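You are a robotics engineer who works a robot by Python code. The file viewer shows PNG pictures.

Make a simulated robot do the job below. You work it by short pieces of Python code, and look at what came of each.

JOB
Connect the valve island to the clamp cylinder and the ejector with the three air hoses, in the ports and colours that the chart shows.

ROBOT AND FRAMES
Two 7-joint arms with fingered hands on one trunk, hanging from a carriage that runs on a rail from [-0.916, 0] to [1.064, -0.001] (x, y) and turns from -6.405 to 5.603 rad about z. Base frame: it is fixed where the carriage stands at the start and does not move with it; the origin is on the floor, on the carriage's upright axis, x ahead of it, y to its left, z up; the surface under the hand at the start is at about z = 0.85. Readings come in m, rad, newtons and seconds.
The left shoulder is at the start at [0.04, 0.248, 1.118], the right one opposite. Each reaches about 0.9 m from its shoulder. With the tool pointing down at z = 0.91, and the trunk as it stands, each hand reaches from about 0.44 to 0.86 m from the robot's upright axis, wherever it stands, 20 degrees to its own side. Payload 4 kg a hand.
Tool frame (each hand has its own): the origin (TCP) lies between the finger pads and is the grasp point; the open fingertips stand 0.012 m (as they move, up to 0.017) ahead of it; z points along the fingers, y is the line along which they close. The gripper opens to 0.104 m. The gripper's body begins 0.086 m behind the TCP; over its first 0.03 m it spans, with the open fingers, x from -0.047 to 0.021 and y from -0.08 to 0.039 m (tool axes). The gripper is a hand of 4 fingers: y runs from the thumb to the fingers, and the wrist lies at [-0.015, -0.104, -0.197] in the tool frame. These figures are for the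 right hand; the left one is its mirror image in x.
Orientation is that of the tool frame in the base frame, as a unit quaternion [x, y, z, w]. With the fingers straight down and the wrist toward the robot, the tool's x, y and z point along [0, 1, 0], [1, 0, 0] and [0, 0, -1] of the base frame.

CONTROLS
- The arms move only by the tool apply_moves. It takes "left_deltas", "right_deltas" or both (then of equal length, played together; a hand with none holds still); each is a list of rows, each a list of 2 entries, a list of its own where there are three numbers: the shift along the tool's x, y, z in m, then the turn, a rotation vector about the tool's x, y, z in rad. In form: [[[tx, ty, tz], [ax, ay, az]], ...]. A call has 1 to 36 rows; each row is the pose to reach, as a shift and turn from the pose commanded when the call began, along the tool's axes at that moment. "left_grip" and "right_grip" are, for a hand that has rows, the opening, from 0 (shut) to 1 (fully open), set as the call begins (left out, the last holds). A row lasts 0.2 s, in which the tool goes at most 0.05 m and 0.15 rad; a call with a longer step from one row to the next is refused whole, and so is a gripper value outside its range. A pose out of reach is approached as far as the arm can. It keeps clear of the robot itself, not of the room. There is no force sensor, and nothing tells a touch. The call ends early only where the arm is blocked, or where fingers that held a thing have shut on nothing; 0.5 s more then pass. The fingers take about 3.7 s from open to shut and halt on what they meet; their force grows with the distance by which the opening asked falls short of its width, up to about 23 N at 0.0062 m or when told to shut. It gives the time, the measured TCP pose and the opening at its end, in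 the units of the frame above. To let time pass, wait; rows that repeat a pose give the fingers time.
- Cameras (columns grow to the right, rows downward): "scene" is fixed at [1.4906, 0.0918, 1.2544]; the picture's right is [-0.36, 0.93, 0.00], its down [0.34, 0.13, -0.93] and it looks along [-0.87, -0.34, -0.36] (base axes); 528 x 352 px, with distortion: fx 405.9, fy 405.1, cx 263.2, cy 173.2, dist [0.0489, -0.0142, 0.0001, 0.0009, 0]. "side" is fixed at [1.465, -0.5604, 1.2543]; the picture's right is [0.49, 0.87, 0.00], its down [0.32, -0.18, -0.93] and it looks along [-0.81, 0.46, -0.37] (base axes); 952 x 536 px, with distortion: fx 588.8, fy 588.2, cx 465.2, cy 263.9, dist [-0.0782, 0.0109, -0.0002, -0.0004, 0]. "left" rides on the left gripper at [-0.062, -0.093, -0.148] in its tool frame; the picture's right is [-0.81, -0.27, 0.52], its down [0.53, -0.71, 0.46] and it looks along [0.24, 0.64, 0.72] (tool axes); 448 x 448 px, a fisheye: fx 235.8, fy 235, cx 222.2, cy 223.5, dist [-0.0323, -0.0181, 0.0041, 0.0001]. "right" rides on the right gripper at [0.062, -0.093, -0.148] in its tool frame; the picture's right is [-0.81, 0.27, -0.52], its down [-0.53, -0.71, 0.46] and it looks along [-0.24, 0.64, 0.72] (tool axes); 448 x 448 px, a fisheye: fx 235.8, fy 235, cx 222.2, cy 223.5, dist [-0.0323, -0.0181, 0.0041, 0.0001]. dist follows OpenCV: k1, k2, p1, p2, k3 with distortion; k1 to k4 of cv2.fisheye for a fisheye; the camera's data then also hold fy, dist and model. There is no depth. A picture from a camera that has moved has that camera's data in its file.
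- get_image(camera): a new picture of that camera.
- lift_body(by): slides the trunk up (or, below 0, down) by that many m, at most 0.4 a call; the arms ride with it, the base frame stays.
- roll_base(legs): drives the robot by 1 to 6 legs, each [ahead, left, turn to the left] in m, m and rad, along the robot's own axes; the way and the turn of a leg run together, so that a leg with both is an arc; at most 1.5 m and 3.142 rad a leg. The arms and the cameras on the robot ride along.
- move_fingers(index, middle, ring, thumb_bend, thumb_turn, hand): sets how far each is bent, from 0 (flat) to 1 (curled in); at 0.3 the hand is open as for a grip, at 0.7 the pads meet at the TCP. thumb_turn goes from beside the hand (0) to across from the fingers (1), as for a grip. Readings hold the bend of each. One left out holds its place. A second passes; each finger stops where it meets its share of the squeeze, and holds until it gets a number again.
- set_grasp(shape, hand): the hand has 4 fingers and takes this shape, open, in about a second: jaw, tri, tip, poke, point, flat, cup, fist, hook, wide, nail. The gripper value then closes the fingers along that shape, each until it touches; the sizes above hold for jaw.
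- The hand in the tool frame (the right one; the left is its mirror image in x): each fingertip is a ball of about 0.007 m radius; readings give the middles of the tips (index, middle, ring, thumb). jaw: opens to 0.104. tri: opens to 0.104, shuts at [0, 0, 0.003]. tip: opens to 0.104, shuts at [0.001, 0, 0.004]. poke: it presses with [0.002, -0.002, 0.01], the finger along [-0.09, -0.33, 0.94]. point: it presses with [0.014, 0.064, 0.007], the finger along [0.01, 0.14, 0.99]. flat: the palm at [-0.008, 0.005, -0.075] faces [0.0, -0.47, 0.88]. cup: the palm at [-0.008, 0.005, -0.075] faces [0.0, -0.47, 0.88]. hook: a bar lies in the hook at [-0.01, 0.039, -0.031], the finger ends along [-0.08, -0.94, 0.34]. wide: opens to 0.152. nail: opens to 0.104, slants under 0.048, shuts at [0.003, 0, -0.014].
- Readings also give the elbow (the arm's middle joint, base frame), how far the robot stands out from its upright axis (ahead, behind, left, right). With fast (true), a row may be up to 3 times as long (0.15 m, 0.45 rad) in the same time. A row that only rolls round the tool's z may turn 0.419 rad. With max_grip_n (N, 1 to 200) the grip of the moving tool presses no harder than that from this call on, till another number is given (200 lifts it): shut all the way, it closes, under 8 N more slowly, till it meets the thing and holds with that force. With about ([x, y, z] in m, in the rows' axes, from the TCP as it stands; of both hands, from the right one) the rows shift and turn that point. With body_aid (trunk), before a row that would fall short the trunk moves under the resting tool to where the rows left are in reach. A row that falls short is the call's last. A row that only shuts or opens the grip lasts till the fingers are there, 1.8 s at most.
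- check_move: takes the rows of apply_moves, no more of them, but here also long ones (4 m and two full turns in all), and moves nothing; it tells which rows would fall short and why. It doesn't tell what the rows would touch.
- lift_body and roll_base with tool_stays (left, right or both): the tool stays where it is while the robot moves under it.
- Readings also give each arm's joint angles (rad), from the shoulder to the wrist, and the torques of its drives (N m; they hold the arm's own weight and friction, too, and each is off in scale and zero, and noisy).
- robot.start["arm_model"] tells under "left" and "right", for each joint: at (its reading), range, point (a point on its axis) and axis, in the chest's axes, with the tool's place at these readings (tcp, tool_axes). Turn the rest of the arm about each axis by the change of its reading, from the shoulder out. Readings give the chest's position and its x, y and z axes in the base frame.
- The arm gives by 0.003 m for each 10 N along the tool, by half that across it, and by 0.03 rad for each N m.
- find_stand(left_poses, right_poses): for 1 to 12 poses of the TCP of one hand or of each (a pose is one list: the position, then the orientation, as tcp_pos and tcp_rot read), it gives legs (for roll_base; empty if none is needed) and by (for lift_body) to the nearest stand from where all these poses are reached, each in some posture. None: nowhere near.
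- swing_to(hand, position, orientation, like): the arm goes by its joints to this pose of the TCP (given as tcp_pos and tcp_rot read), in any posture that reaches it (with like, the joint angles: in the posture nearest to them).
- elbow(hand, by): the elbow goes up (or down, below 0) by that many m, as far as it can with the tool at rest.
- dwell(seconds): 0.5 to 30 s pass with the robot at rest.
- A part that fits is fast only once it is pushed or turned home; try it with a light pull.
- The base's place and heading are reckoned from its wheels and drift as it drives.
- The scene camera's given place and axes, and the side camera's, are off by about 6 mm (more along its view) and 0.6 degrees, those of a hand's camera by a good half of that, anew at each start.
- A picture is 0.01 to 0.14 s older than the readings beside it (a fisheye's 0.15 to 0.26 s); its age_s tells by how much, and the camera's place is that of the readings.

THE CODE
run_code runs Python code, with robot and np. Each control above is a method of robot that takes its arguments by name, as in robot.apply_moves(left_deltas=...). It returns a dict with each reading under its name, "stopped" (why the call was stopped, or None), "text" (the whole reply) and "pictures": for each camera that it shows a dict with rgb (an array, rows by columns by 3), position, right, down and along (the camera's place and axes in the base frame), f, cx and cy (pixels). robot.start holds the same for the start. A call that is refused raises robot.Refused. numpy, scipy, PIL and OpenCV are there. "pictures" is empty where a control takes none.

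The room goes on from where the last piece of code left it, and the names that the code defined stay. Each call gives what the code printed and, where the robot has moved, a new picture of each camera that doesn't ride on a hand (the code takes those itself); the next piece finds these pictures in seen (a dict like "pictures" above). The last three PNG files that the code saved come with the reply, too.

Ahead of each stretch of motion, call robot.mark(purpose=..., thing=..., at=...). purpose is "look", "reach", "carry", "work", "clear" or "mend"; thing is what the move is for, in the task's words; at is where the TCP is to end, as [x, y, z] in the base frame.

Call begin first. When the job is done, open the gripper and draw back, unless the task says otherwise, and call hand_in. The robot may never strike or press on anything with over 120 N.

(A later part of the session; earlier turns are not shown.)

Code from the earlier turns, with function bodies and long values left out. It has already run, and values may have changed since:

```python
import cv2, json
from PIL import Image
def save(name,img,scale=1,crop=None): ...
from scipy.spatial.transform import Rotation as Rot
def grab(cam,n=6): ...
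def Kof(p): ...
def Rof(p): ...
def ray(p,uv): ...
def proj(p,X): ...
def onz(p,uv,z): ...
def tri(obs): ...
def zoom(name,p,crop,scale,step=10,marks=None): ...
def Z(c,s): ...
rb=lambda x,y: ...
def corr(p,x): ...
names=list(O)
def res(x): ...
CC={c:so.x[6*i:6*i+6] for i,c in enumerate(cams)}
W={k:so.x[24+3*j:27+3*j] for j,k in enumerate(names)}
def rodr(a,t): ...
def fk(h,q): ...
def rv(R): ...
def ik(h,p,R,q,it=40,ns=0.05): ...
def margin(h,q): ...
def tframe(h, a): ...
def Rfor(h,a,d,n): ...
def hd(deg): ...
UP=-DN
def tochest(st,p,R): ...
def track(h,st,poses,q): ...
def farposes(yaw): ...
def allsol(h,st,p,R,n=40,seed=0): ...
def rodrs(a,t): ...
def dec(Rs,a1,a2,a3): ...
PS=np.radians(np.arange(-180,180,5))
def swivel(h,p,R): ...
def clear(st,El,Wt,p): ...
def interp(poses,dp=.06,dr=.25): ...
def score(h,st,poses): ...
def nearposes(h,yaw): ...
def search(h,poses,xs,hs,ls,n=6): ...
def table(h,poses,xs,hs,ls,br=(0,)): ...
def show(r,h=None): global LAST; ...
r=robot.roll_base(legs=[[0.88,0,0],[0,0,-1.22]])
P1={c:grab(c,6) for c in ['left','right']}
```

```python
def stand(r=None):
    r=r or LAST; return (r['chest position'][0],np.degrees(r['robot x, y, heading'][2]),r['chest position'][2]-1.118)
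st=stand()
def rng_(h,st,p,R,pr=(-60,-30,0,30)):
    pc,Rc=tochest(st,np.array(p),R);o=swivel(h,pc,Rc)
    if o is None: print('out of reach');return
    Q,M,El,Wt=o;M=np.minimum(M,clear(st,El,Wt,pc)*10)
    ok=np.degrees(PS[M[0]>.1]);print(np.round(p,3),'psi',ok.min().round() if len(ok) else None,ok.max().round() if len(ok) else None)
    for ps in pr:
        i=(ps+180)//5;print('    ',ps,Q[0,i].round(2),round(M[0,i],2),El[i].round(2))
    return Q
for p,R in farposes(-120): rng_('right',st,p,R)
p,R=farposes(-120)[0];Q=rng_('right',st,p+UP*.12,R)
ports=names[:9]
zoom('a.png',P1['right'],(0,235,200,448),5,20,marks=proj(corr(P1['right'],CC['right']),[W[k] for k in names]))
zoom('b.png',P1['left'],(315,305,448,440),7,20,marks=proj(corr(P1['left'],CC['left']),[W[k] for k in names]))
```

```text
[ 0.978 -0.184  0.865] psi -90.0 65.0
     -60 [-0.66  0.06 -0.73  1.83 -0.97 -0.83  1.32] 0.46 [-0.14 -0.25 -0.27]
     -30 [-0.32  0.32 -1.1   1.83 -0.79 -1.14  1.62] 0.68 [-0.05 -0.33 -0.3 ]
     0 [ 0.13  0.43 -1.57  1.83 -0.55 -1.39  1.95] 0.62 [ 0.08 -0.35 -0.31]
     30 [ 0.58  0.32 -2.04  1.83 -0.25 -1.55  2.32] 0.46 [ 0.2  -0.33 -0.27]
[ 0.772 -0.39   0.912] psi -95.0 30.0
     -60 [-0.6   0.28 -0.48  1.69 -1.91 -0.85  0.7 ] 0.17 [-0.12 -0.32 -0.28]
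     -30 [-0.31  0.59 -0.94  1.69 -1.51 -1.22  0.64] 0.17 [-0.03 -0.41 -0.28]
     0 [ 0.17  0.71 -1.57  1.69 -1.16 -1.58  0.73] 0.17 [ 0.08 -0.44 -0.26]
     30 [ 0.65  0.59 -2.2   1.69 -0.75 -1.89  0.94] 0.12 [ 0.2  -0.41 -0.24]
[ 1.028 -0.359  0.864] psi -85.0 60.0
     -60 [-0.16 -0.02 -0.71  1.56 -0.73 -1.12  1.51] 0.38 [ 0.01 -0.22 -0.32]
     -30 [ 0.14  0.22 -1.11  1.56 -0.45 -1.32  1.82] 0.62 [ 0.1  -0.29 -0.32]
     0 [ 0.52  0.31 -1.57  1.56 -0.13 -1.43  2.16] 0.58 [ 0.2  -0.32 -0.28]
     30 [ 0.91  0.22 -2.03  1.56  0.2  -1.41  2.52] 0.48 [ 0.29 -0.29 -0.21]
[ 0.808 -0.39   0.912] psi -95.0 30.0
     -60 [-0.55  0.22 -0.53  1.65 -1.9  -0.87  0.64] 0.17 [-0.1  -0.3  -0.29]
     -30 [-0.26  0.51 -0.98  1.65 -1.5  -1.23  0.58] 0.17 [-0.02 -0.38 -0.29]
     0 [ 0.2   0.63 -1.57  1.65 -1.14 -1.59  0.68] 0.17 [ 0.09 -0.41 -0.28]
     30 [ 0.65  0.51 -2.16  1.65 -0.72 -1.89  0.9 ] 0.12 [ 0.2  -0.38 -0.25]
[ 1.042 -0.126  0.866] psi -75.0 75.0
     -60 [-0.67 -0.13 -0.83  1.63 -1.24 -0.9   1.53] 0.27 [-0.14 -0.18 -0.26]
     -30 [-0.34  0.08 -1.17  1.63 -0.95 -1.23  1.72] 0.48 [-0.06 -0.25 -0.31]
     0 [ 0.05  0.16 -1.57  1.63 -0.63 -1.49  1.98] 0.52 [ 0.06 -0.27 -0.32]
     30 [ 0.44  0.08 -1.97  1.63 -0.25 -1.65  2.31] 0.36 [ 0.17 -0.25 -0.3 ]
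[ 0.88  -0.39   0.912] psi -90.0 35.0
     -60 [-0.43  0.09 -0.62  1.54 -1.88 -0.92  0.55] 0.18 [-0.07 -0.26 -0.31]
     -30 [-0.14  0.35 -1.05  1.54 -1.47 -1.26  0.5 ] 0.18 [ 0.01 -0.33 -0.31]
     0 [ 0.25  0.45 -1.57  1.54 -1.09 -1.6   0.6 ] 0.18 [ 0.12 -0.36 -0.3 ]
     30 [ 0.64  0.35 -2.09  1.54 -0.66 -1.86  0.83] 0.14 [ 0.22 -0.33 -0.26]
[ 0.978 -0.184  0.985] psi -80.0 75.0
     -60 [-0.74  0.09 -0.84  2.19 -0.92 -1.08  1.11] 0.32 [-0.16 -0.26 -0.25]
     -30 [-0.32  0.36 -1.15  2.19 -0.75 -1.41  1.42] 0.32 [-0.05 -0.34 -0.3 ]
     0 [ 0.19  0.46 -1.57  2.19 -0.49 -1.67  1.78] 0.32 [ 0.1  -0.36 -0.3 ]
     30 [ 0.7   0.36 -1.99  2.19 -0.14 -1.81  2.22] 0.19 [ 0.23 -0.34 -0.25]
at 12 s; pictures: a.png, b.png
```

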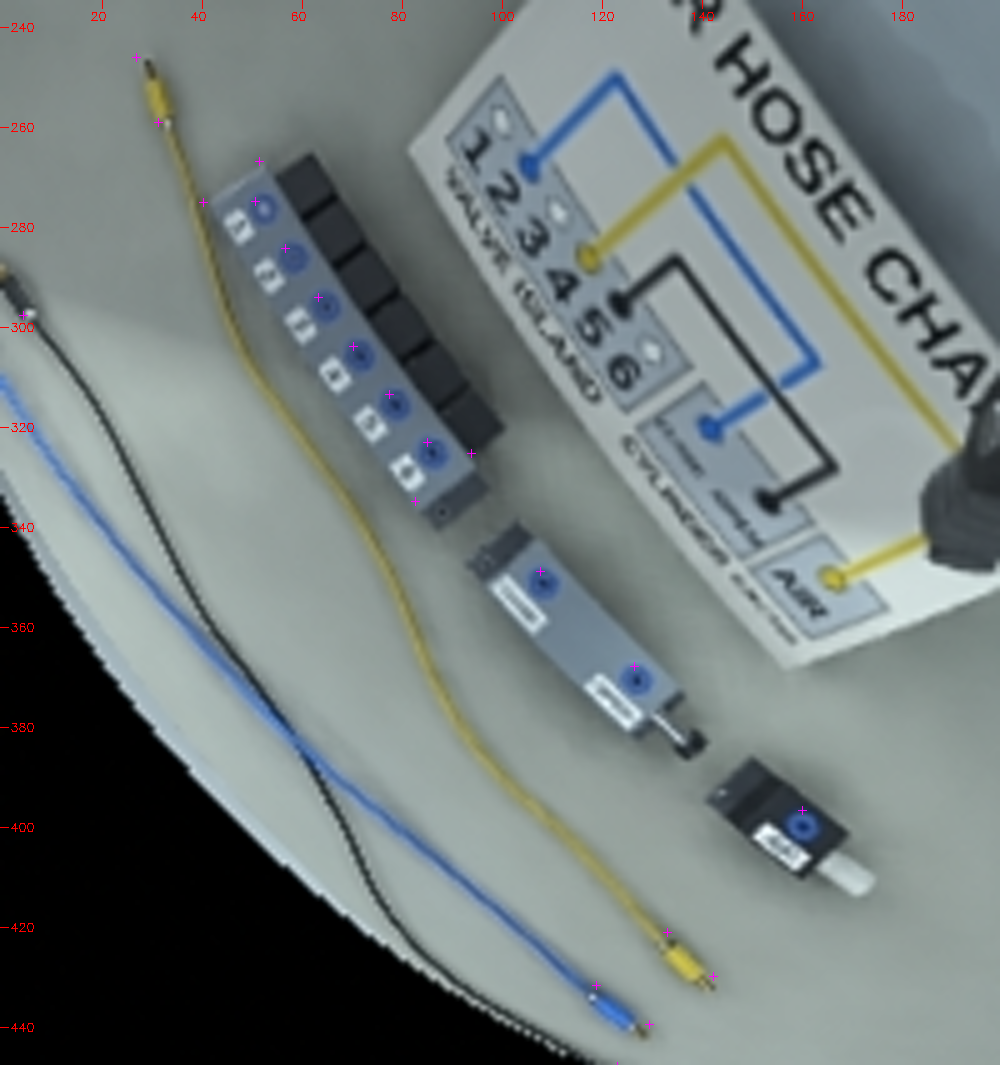

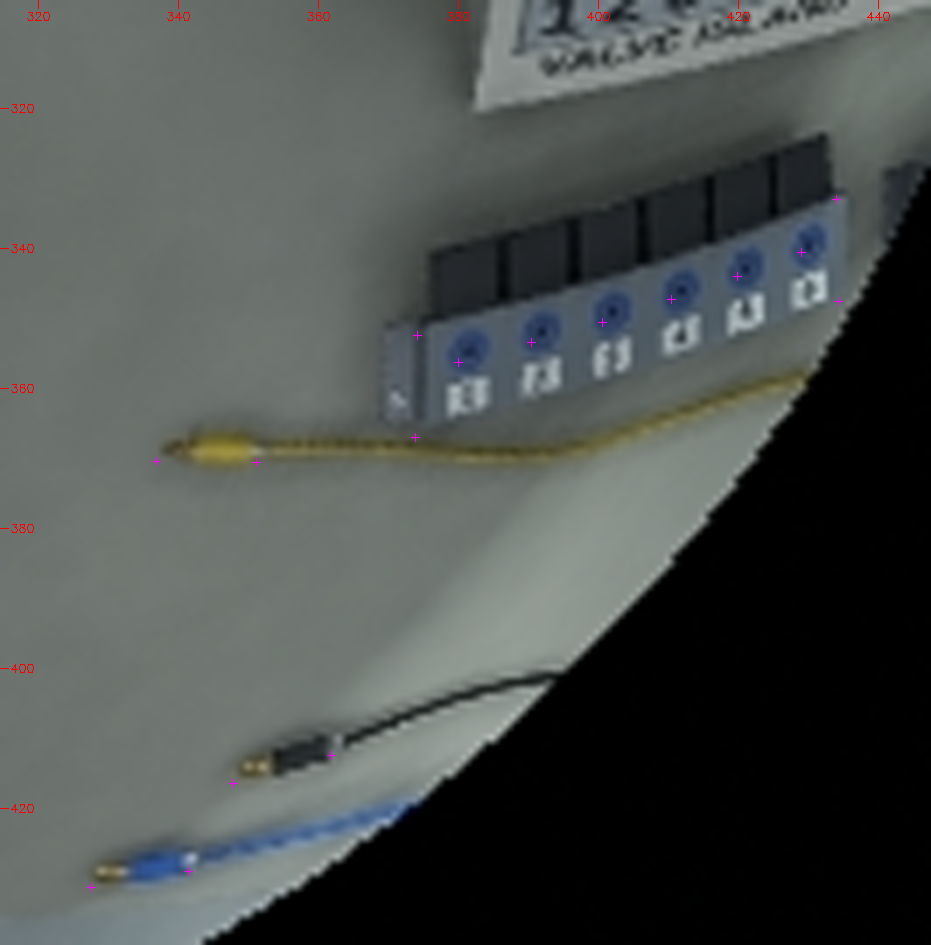

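```python
def toworld(st,X): return np.array(X)@rodr(UP,np.radians(st[1])).T+[st[0],0,1.118+st[2]]
q0=np.array(LAST['right_joint angles']);q1=Q[0,(180-25)//5]
for f in np.linspace(0,1,11):
    pp,RR,pts,_=fk('right',q0+(q1-q0)*f);print(round(f,1),toworld(st,pp).round(2),toworld(st,pts[5]).round(2),toworld(st,pts[3]).round(2))
def pose(h,r=None):
    r=r or LAST;return np.array(r[h+'_tcp_pos']),Rot.from_quat(r[h+'_tcp_rot']).as_matrix()
def row(base,p,R): return [(base[1].T@(p-base[0])).tolist(),rv(base[1].T@R).tolist()]
b=pose('right');print(robot.check_move(right_deltas=[row(b,p+UP*.1,R)])['text'])
```

```text
0.0 [ 0.66 -0.48  1.48] [ 0.61 -0.39  1.68] [ 0.38 -0.14  1.6 ]
0.1 [ 0.65 -0.52  1.4 ] [ 0.62 -0.44  1.61] [ 0.37 -0.19  1.56]
0.2 [ 0.65 -0.54  1.31] [ 0.63 -0.47  1.52] [ 0.37 -0.24  1.52]
0.3 [ 0.66 -0.54  1.22] [ 0.65 -0.48  1.44] [ 0.37 -0.27  1.46]
0.4 [ 0.68 -0.53  1.13] [ 0.68 -0.47  1.35] [ 0.39 -0.28  1.41]
0.5 [ 0.71 -0.49  1.05] [ 0.71 -0.44  1.27] [ 0.4  -0.29  1.34]
0.6 [ 0.75 -0.44  0.99] [ 0.75 -0.38  1.21] [ 0.42 -0.27  1.29]
0.7 [ 0.8  -0.38  0.95] [ 0.79 -0.31  1.16] [ 0.45 -0.24  1.23]
0.8 [ 0.86 -0.31  0.93] [ 0.83 -0.24  1.14] [ 0.48 -0.2   1.19]
0.9 [ 0.92 -0.24  0.95] [ 0.87 -0.16  1.15] [ 0.52 -0.16  1.16]
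1.0 [ 0.98 -0.18  0.99] [ 0.91 -0.09  1.18] [ 0.55 -0.1   1.14]
right hand would fall short: row 1 (row 1: joint 4 at its end (1 is at the shoulder); short by 0.578 m and 0.244 rad; another posture of the arm reaches the last pose; with body_aid the robot looks for a place from which the rows are in reach)
right fingertips at the last pose, as now bent (base frame): [[0.995, -0.24, 0.964], [0.979, -0.244, 0.959], [0.962, -0.247, 0.96], [0.969, -0.126, 0.964]]
at 12 s; pictures: scene, side
```

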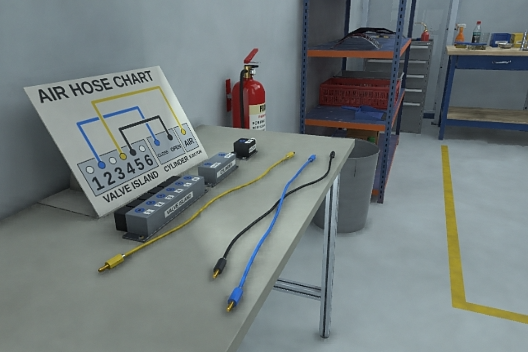

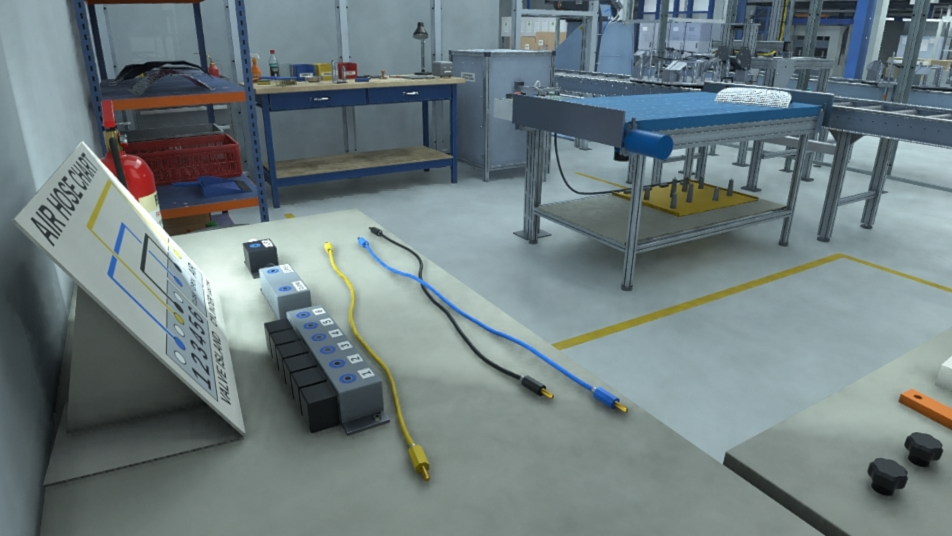

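```python
def chartd(X):
    A=np.array([0.9072,-0.5047,0.8551]);u=np.array([0.4698,-0.6232,1.1111])-[0.8886,-0.658,1.1117];v=np.array([0.8886,-0.658,1.1117])-A
    X=np.atleast_2d(X)-A;s1=np.clip(X@u/(u@u),0,1);s2=np.clip(X@v/(v@v),0,1);return np.linalg.norm(X-np.outer(s1,u)-np.outer(s2,v),axis=1).min()
HP=np.array([[x,y,z] for x in(-.047,.024) for y in(-.068,.074) for z in (-.1,.011)])
for tg in ([.88,-.26,1.13],[.93,-.22,1.06],[.95,-.2,1.03]):
    Qs=swivel('right',*tochest(st,np.array(tg),R))
    if Qs is None: print(tg,'no');continue
    for ps in (-40,-25,-10):
        q1=Qs[0][0,(180+ps)//5];dd=[];zz=[]
        for f in np.linspace(0,1,21):
            pp,RR,pts,_=fk('right',q0+(q1-q0)*f);X=toworld(st,pp+HP@RR.T);dd.append(chartd(X));zz.append(toworld(st,pp)[2])
        print(tg,ps,q1.round(2),round(margin('right',q1),2),'chart',round(min(dd),3),'minz',round(min(zz),3))
```

```text
[0.88, -0.26, 1.13] no
[0.93, -0.22, 1.06] -40 [-0.43  0.44 -1.    2.49 -0.68 -1.47  1.21] 0.02 chart 0.06 minz 1.006
[0.93, -0.22, 1.06] -25 [-0.18  0.55 -1.18  2.49 -0.58 -1.62  1.41] 0.02 chart 0.063 minz 1.012
[0.93, -0.22, 1.06] -10 [ 0.12  0.62 -1.41  2.49 -0.45 -1.74  1.61] 0.02 chart 0.072 minz 1.02
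[0.95, -0.2, 1.03] -40 [-0.47  0.37 -1.02  2.37 -0.76 -1.4   1.25] 0.14 chart 0.042 minz 0.973
[0.95, -0.2, 1.03] -25 [-0.23  0.48 -1.2   2.37 -0.66 -1.55  1.42] 0.14 chart 0.046 minz 0.978
[0.95, -0.2, 1.03] -10 [ 0.05  0.54 -1.42  2.37 -0.54 -1.68  1.62] 0.14 chart 0.053 minz 0.985
at 12 s; pictures: none, as the robot has not moved
```

```python
tg=np.array([.97,-.205,1.06]);Qs=swivel('right',*tochest(st,tg,R));q1=Qs[0][0,(180-15)//5]
dd=min(chartd(toworld(st,fk('right',q0+(q1-q0)*f)[0]+HP@fk('right',q0+(q1-q0)*f)[1].T)) for f in np.linspace(0,1,21));print(q1,dd)
if dd>.06:
    robot.mark(purpose='reach',thing='black air hose, island end',at=[0.975,-0.188,0.865])
    r=robot.swing_to(hand='right',position=tg.tolist(),orientation=Rot.from_matrix(R).as_quat().tolist(),like=q1.tolist());show(r,'right')
    CMD={'right':(tg,R)}
    P2={c:grab(c,6) for c in ['right']};save('r.png',P2['right']['rgb'],2)
```

```text
[ 0.053   0.4479 -1.3712  2.3968 -0.5256 -1.7624  1.5205] 0.059787168786156066
at 12 s; pictures: none, as the robot has not moved
```

```python
robot.mark(purpose='reach',thing='black air hose, island end',at=[0.975,-0.188,0.865])
r=robot.swing_to(hand='right',position=tg.tolist(),orientation=Rot.from_matrix(R).as_quat().tolist(),like=q1.tolist());show(r,'right')
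CMD={'right':(tg,R)}
P2={c:grab(c,6) for c in ['right']};save('r.png',P2['right']['rgb'],2)
print(rv(pose('right')[1]@R.T))
```

```text
stopped None t 16.7 base [0.8827, -0.0035, -1.197] chest [0.8847, -0.0008, 1.4484]
right [0.9694, -0.2045, 1.0612] [0.991, 0.082, 0.104, -0.008] open 0.1037 bend [0.3, 0.3, 0.3, 0.3, 0.97]
 q [0.0, 0.435, -1.337, 2.396, -0.56, -1.744, 1.482] el [0.5684, -0.1737, 1.1429]
 tips [[0.0053, 0.0584, 0.0025], [-0.0112, 0.0592, 0.0043], [-0.0274, 0.0589, -0.0004], [-0.0003, -0.0586, 0.0024]]
 tau [1.95, -1.97, 0.89, 7.07, -0.54, 0.28, -0.01]
[-0.0013  0.0002 -0.0032]
at 17 s; pictures: scene, side, r.png
```

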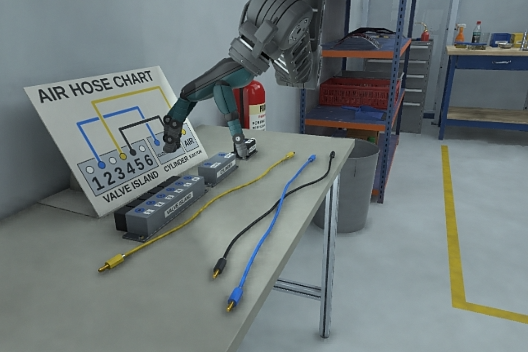

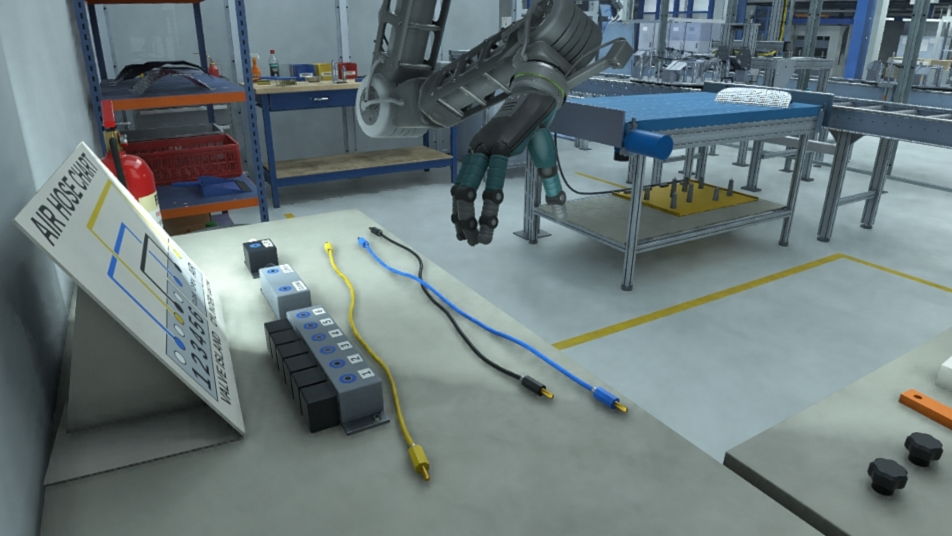

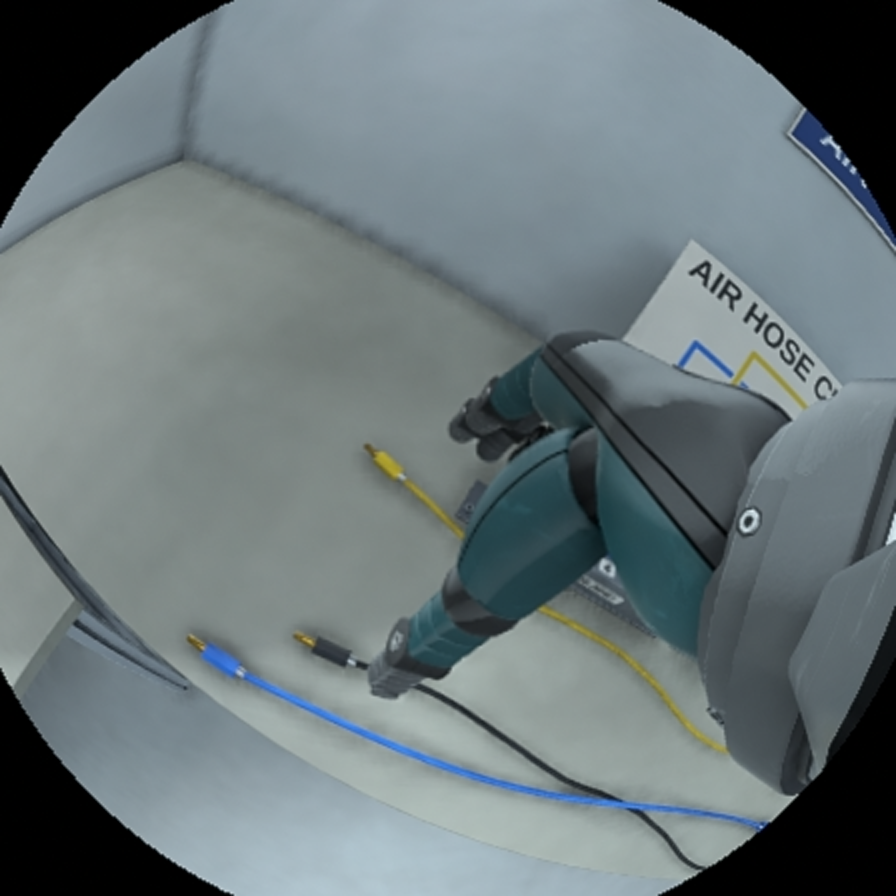

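```python
for c in ['scene','side']: P2[c]=grab(c,6)
R2=LAST
def tipsw(h,r=None):
    r=r or LAST;p,R=pose(h,r);return p+np.array(r[h+'_fingertips'])@R.T
def cc(P,c): return corr(P[c],CC[c])
def hcat(name,ims):
    H=max(i.shape[0] for i in ims);Image.fromarray(np.hstack([np.pad(i,((0,H-i.shape[0]),(0,0),(0,0))) for i in ims])).save(name)
zoom('a.png',P2['side'],(440,170,580,255),10,10,marks=proj(cc(P2,'side'),tipsw('right')))
zoom('b.png',P2['scene'],(150,105,265,170),12,10,marks=proj(cc(P2,'scene'),tipsw('right')))
zoom('c.png',P2['right'],(85,195,265,360),7,10,marks=proj(cc(P2,'right'),list(tipsw('right'))+[W[k] for k in names]))
```

```text
at 17 s; pictures: a.png, b.png, c.png
```

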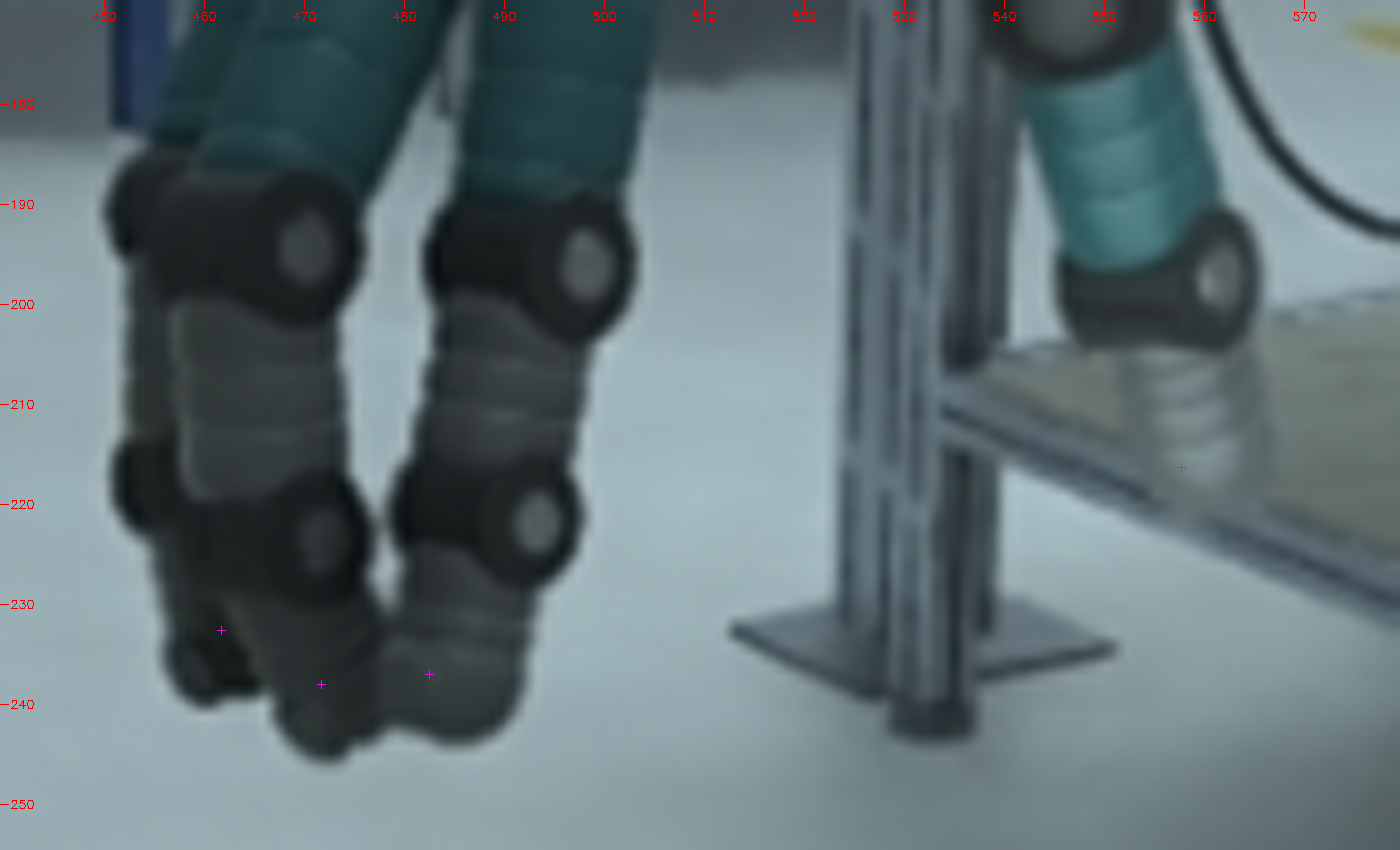

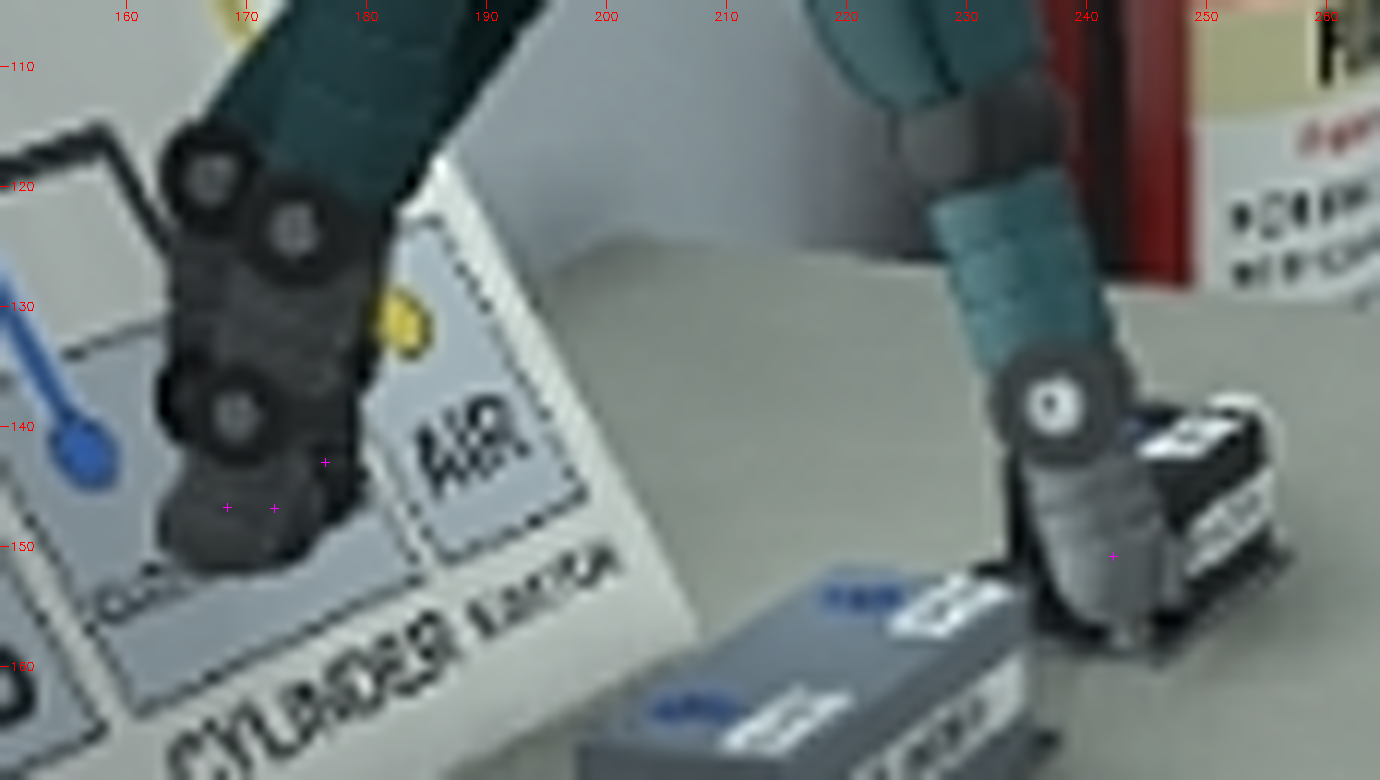

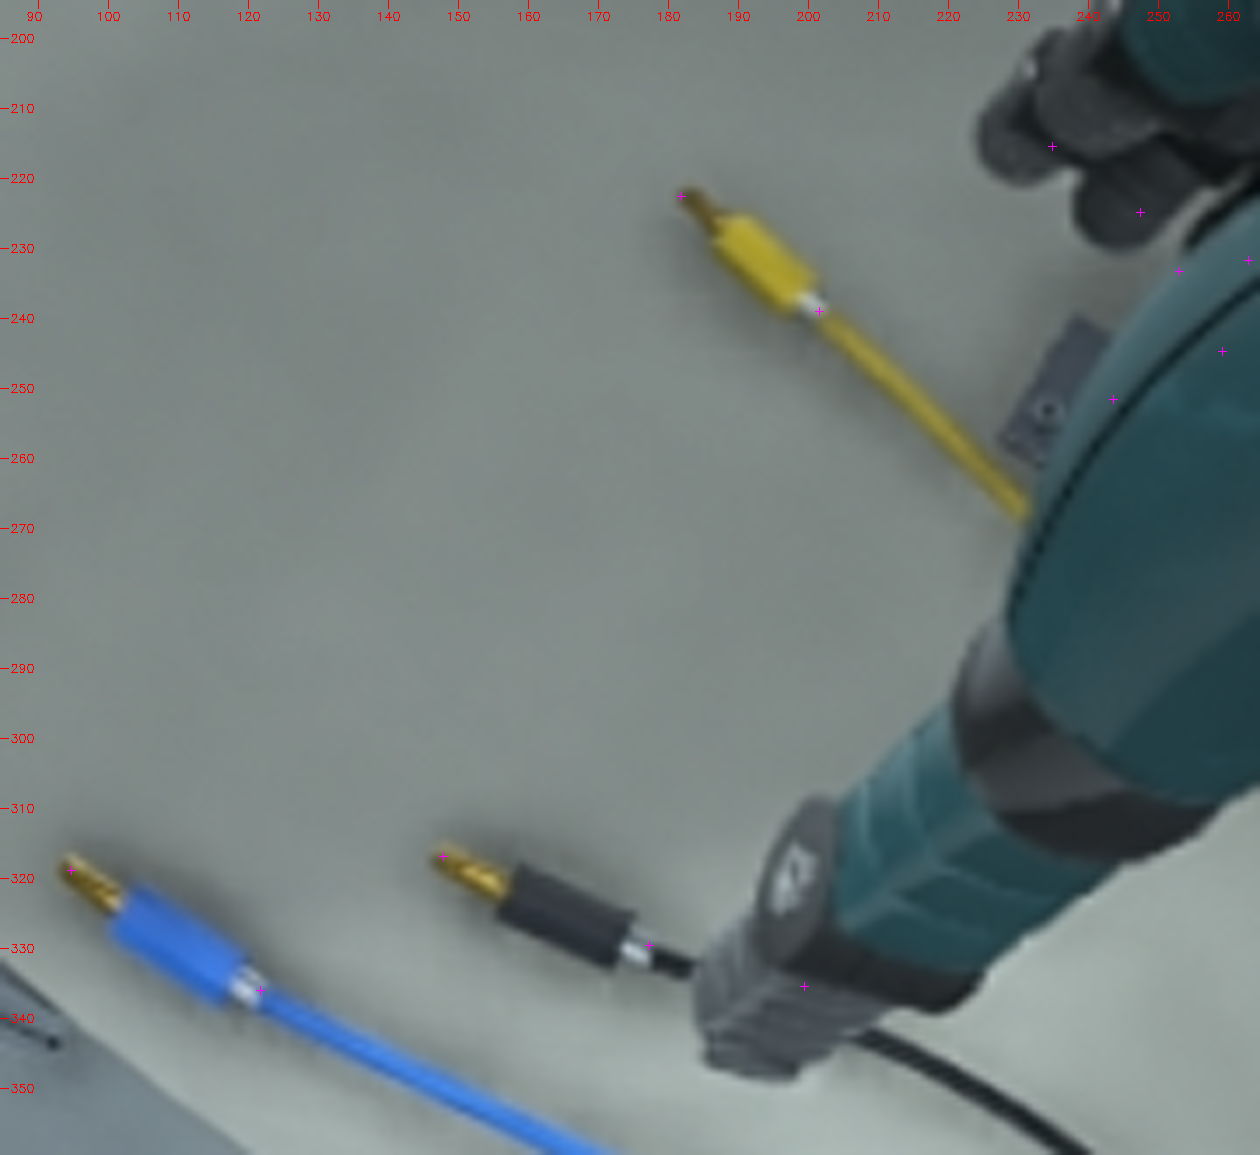

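```python
from scipy.ndimage import gaussian_filter1d
def mkpath(base,wps,v=.03,w=.12,nmin=1,blend=.8):
    pts=[base]+[(np.array(p,float),R) for p,R in wps]
    L=[max(np.linalg.norm(b[0]-a_[0])/v,np.linalg.norm(rv(a_[1].T@b[1]))/w,1e-6) for a_,b in zip(pts,pts[1:])];S=np.r_[0,np.cumsum(L)]
    ss=np.linspace(0,S[-1],400);X=[]
    for t in ss:
        i=min(np.searchsorted(S,t,'right')-1,len(L)-1);f=(t-S[i])/L[i];(p0,R0),(p1,R1)=pts[i],pts[i+1]
        X.append(np.r_[p0+(p1-p0)*f,rv(base[1].T@R0@cv2.Rodrigues(rv(R0.T@R1)*f)[0])])
    X=np.array(X)
    if len(L)>1 and blend>0:
        E=np.vstack([2*X[0]-X[:0:-1],X,2*X[-1]-X[-2::-1]]);X=gaussian_filter1d(E,min(blend/S[-1]*400,90),axis=0)[399:799]
    n=max(nmin,int(np.ceil(S[-1]+(1.5 if S[-1]>2 else 0))));k=np.arange(n);wt=np.minimum(1,np.minimum((k+1)/2.,(n-k)/3.));tt=np.cumsum(wt)/wt.sum()*S[-1]
    Y=np.array([np.interp(tt,ss,X[:,j]) for j in range(6)]).T
    return [[(base[1].T@(y[:3]-base[0])).tolist(),y[3:].tolist()] for y in Y]
def go(h,wps,grip=None,v=.03,w=.12,nmin=1,check=True,dry=False,blend=.8,quiet=False,**kw):
    global LAST
    rows=mkpath(CMD[h],wps,v,w,nmin,blend)
    if check or dry:
        t=robot.check_move(**{h+'_deltas':rows})['text']
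        if dry: print(len(rows),t);return
        if 'fall short' in t: print(t);raise RuntimeError('would fall short')
    args={h+'_deltas':rows,**kw}
    if grip is not None: args[h+'_grip']=grip
    r=robot.apply_moves(**args);LAST=r;CMD[h]=(np.array(wps[-1][0],float),wps[-1][1])
    if not quiet: show(r,h)
    p,R=pose(h);print(' rows',len(rows),'err mm',((p-CMD[h][0])*1e3).round(1),'rot',rv(R@CMD[h][1].T))
    if r['stopped']: print(r['text']);CMD[h]=(p,R);raise RuntimeError('stopped')
    return r
robot.mark(purpose='reach',thing='black air hose, island end',at=[0.978,-0.184,0.865])
r=robot.set_grasp(shape='tri',hand='right');show(r,'right')
pk,Rk=farposes(-120)[0]
r=go('right',[(pk+UP*.04,Rk)],grip=.3,v=.02,nmin=12)
def snap(h,n=6):
    P={c:grab(c,n) for c in ['scene','side',h]};P['r']=LAST;return P
P2['r']=R2
P3=snap('right')
def around(p,X,half,scale,marks=None,step=10):
    u=proj(p,X)[0];H,Wd=p['rgb'].shape[:2];x=int(np.clip(u[0]-half[0],0,Wd-2*half[0]));y=int(np.clip(u[1]-half[1],0,H-2*half[1]));print('crop',(x,y),scale)
    return zoom(None,p,(x,y,x+2*half[0],y+2*half[1]),scale,step,None if marks is None else proj(p,marks))
mk=list(tipsw('right'))+[W[k] for k in names]
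for c,n in zip(['side','scene','right'],'abc'): hcat(n+'.png',[around(cc(P3,c),pk+UP*.02,(70,55),9,mk)])
```

```text
stopped None t 17.6 base [0.8827, -0.0035, -1.197] chest [0.8846, -0.0008, 1.4484]
right [0.9691, -0.2046, 1.061] [0.991, 0.083, 0.103, -0.008] open 0.1024 bend [0.31, 0.3, 0.92, 0.3, 0.97]
 q [0.0, 0.435, -1.337, 2.396, -0.557, -1.744, 1.48] el [0.5684, -0.1737, 1.1429]
 tips [[0.0073, 0.058, 0.0035], [-0.0089, 0.0592, 0.0047], [-0.0248, -0.0069, -0.0501], [-0.0003, -0.0586, 0.0024]]
 tau [2.52, -1.47, 0.8, 7.36, -0.58, 0.34, 0.03]
stopped None t 20.5 base [0.8827, -0.0035, -1.197] chest [0.8846, -0.0008, 1.4486]
right [0.9782, -0.1841, 0.9049] [0.991, 0.083, 0.103, -0.008] open 0.0307 bend [0.57, 0.59, 0.95, 0.58, 1.0]
 q [-0.047, 0.431, -1.386, 1.958, -0.635, -1.393, 1.754] el [0.5659, -0.1606, 1.1434]
 tips [[0.0085, 0.0234, 0.0039], [-0.0094, 0.0217, 0.0039], [-0.0259, -0.007, -0.0548], [0.0002, -0.0233, 0.0025]]
 tau [1.95, -1.98, 0.56, 7.88, -0.56, 0.11, -0.02]
 rows 12 err mm [-0.1 -0.3 -0.4] rot [-0.0016  0.0022 -0.0012]
crop (462, 309) 9
crop (149, 195) 9
crop (145, 221) 9
at 20 s; pictures: scene, side, a.png, b.png, c.png
```

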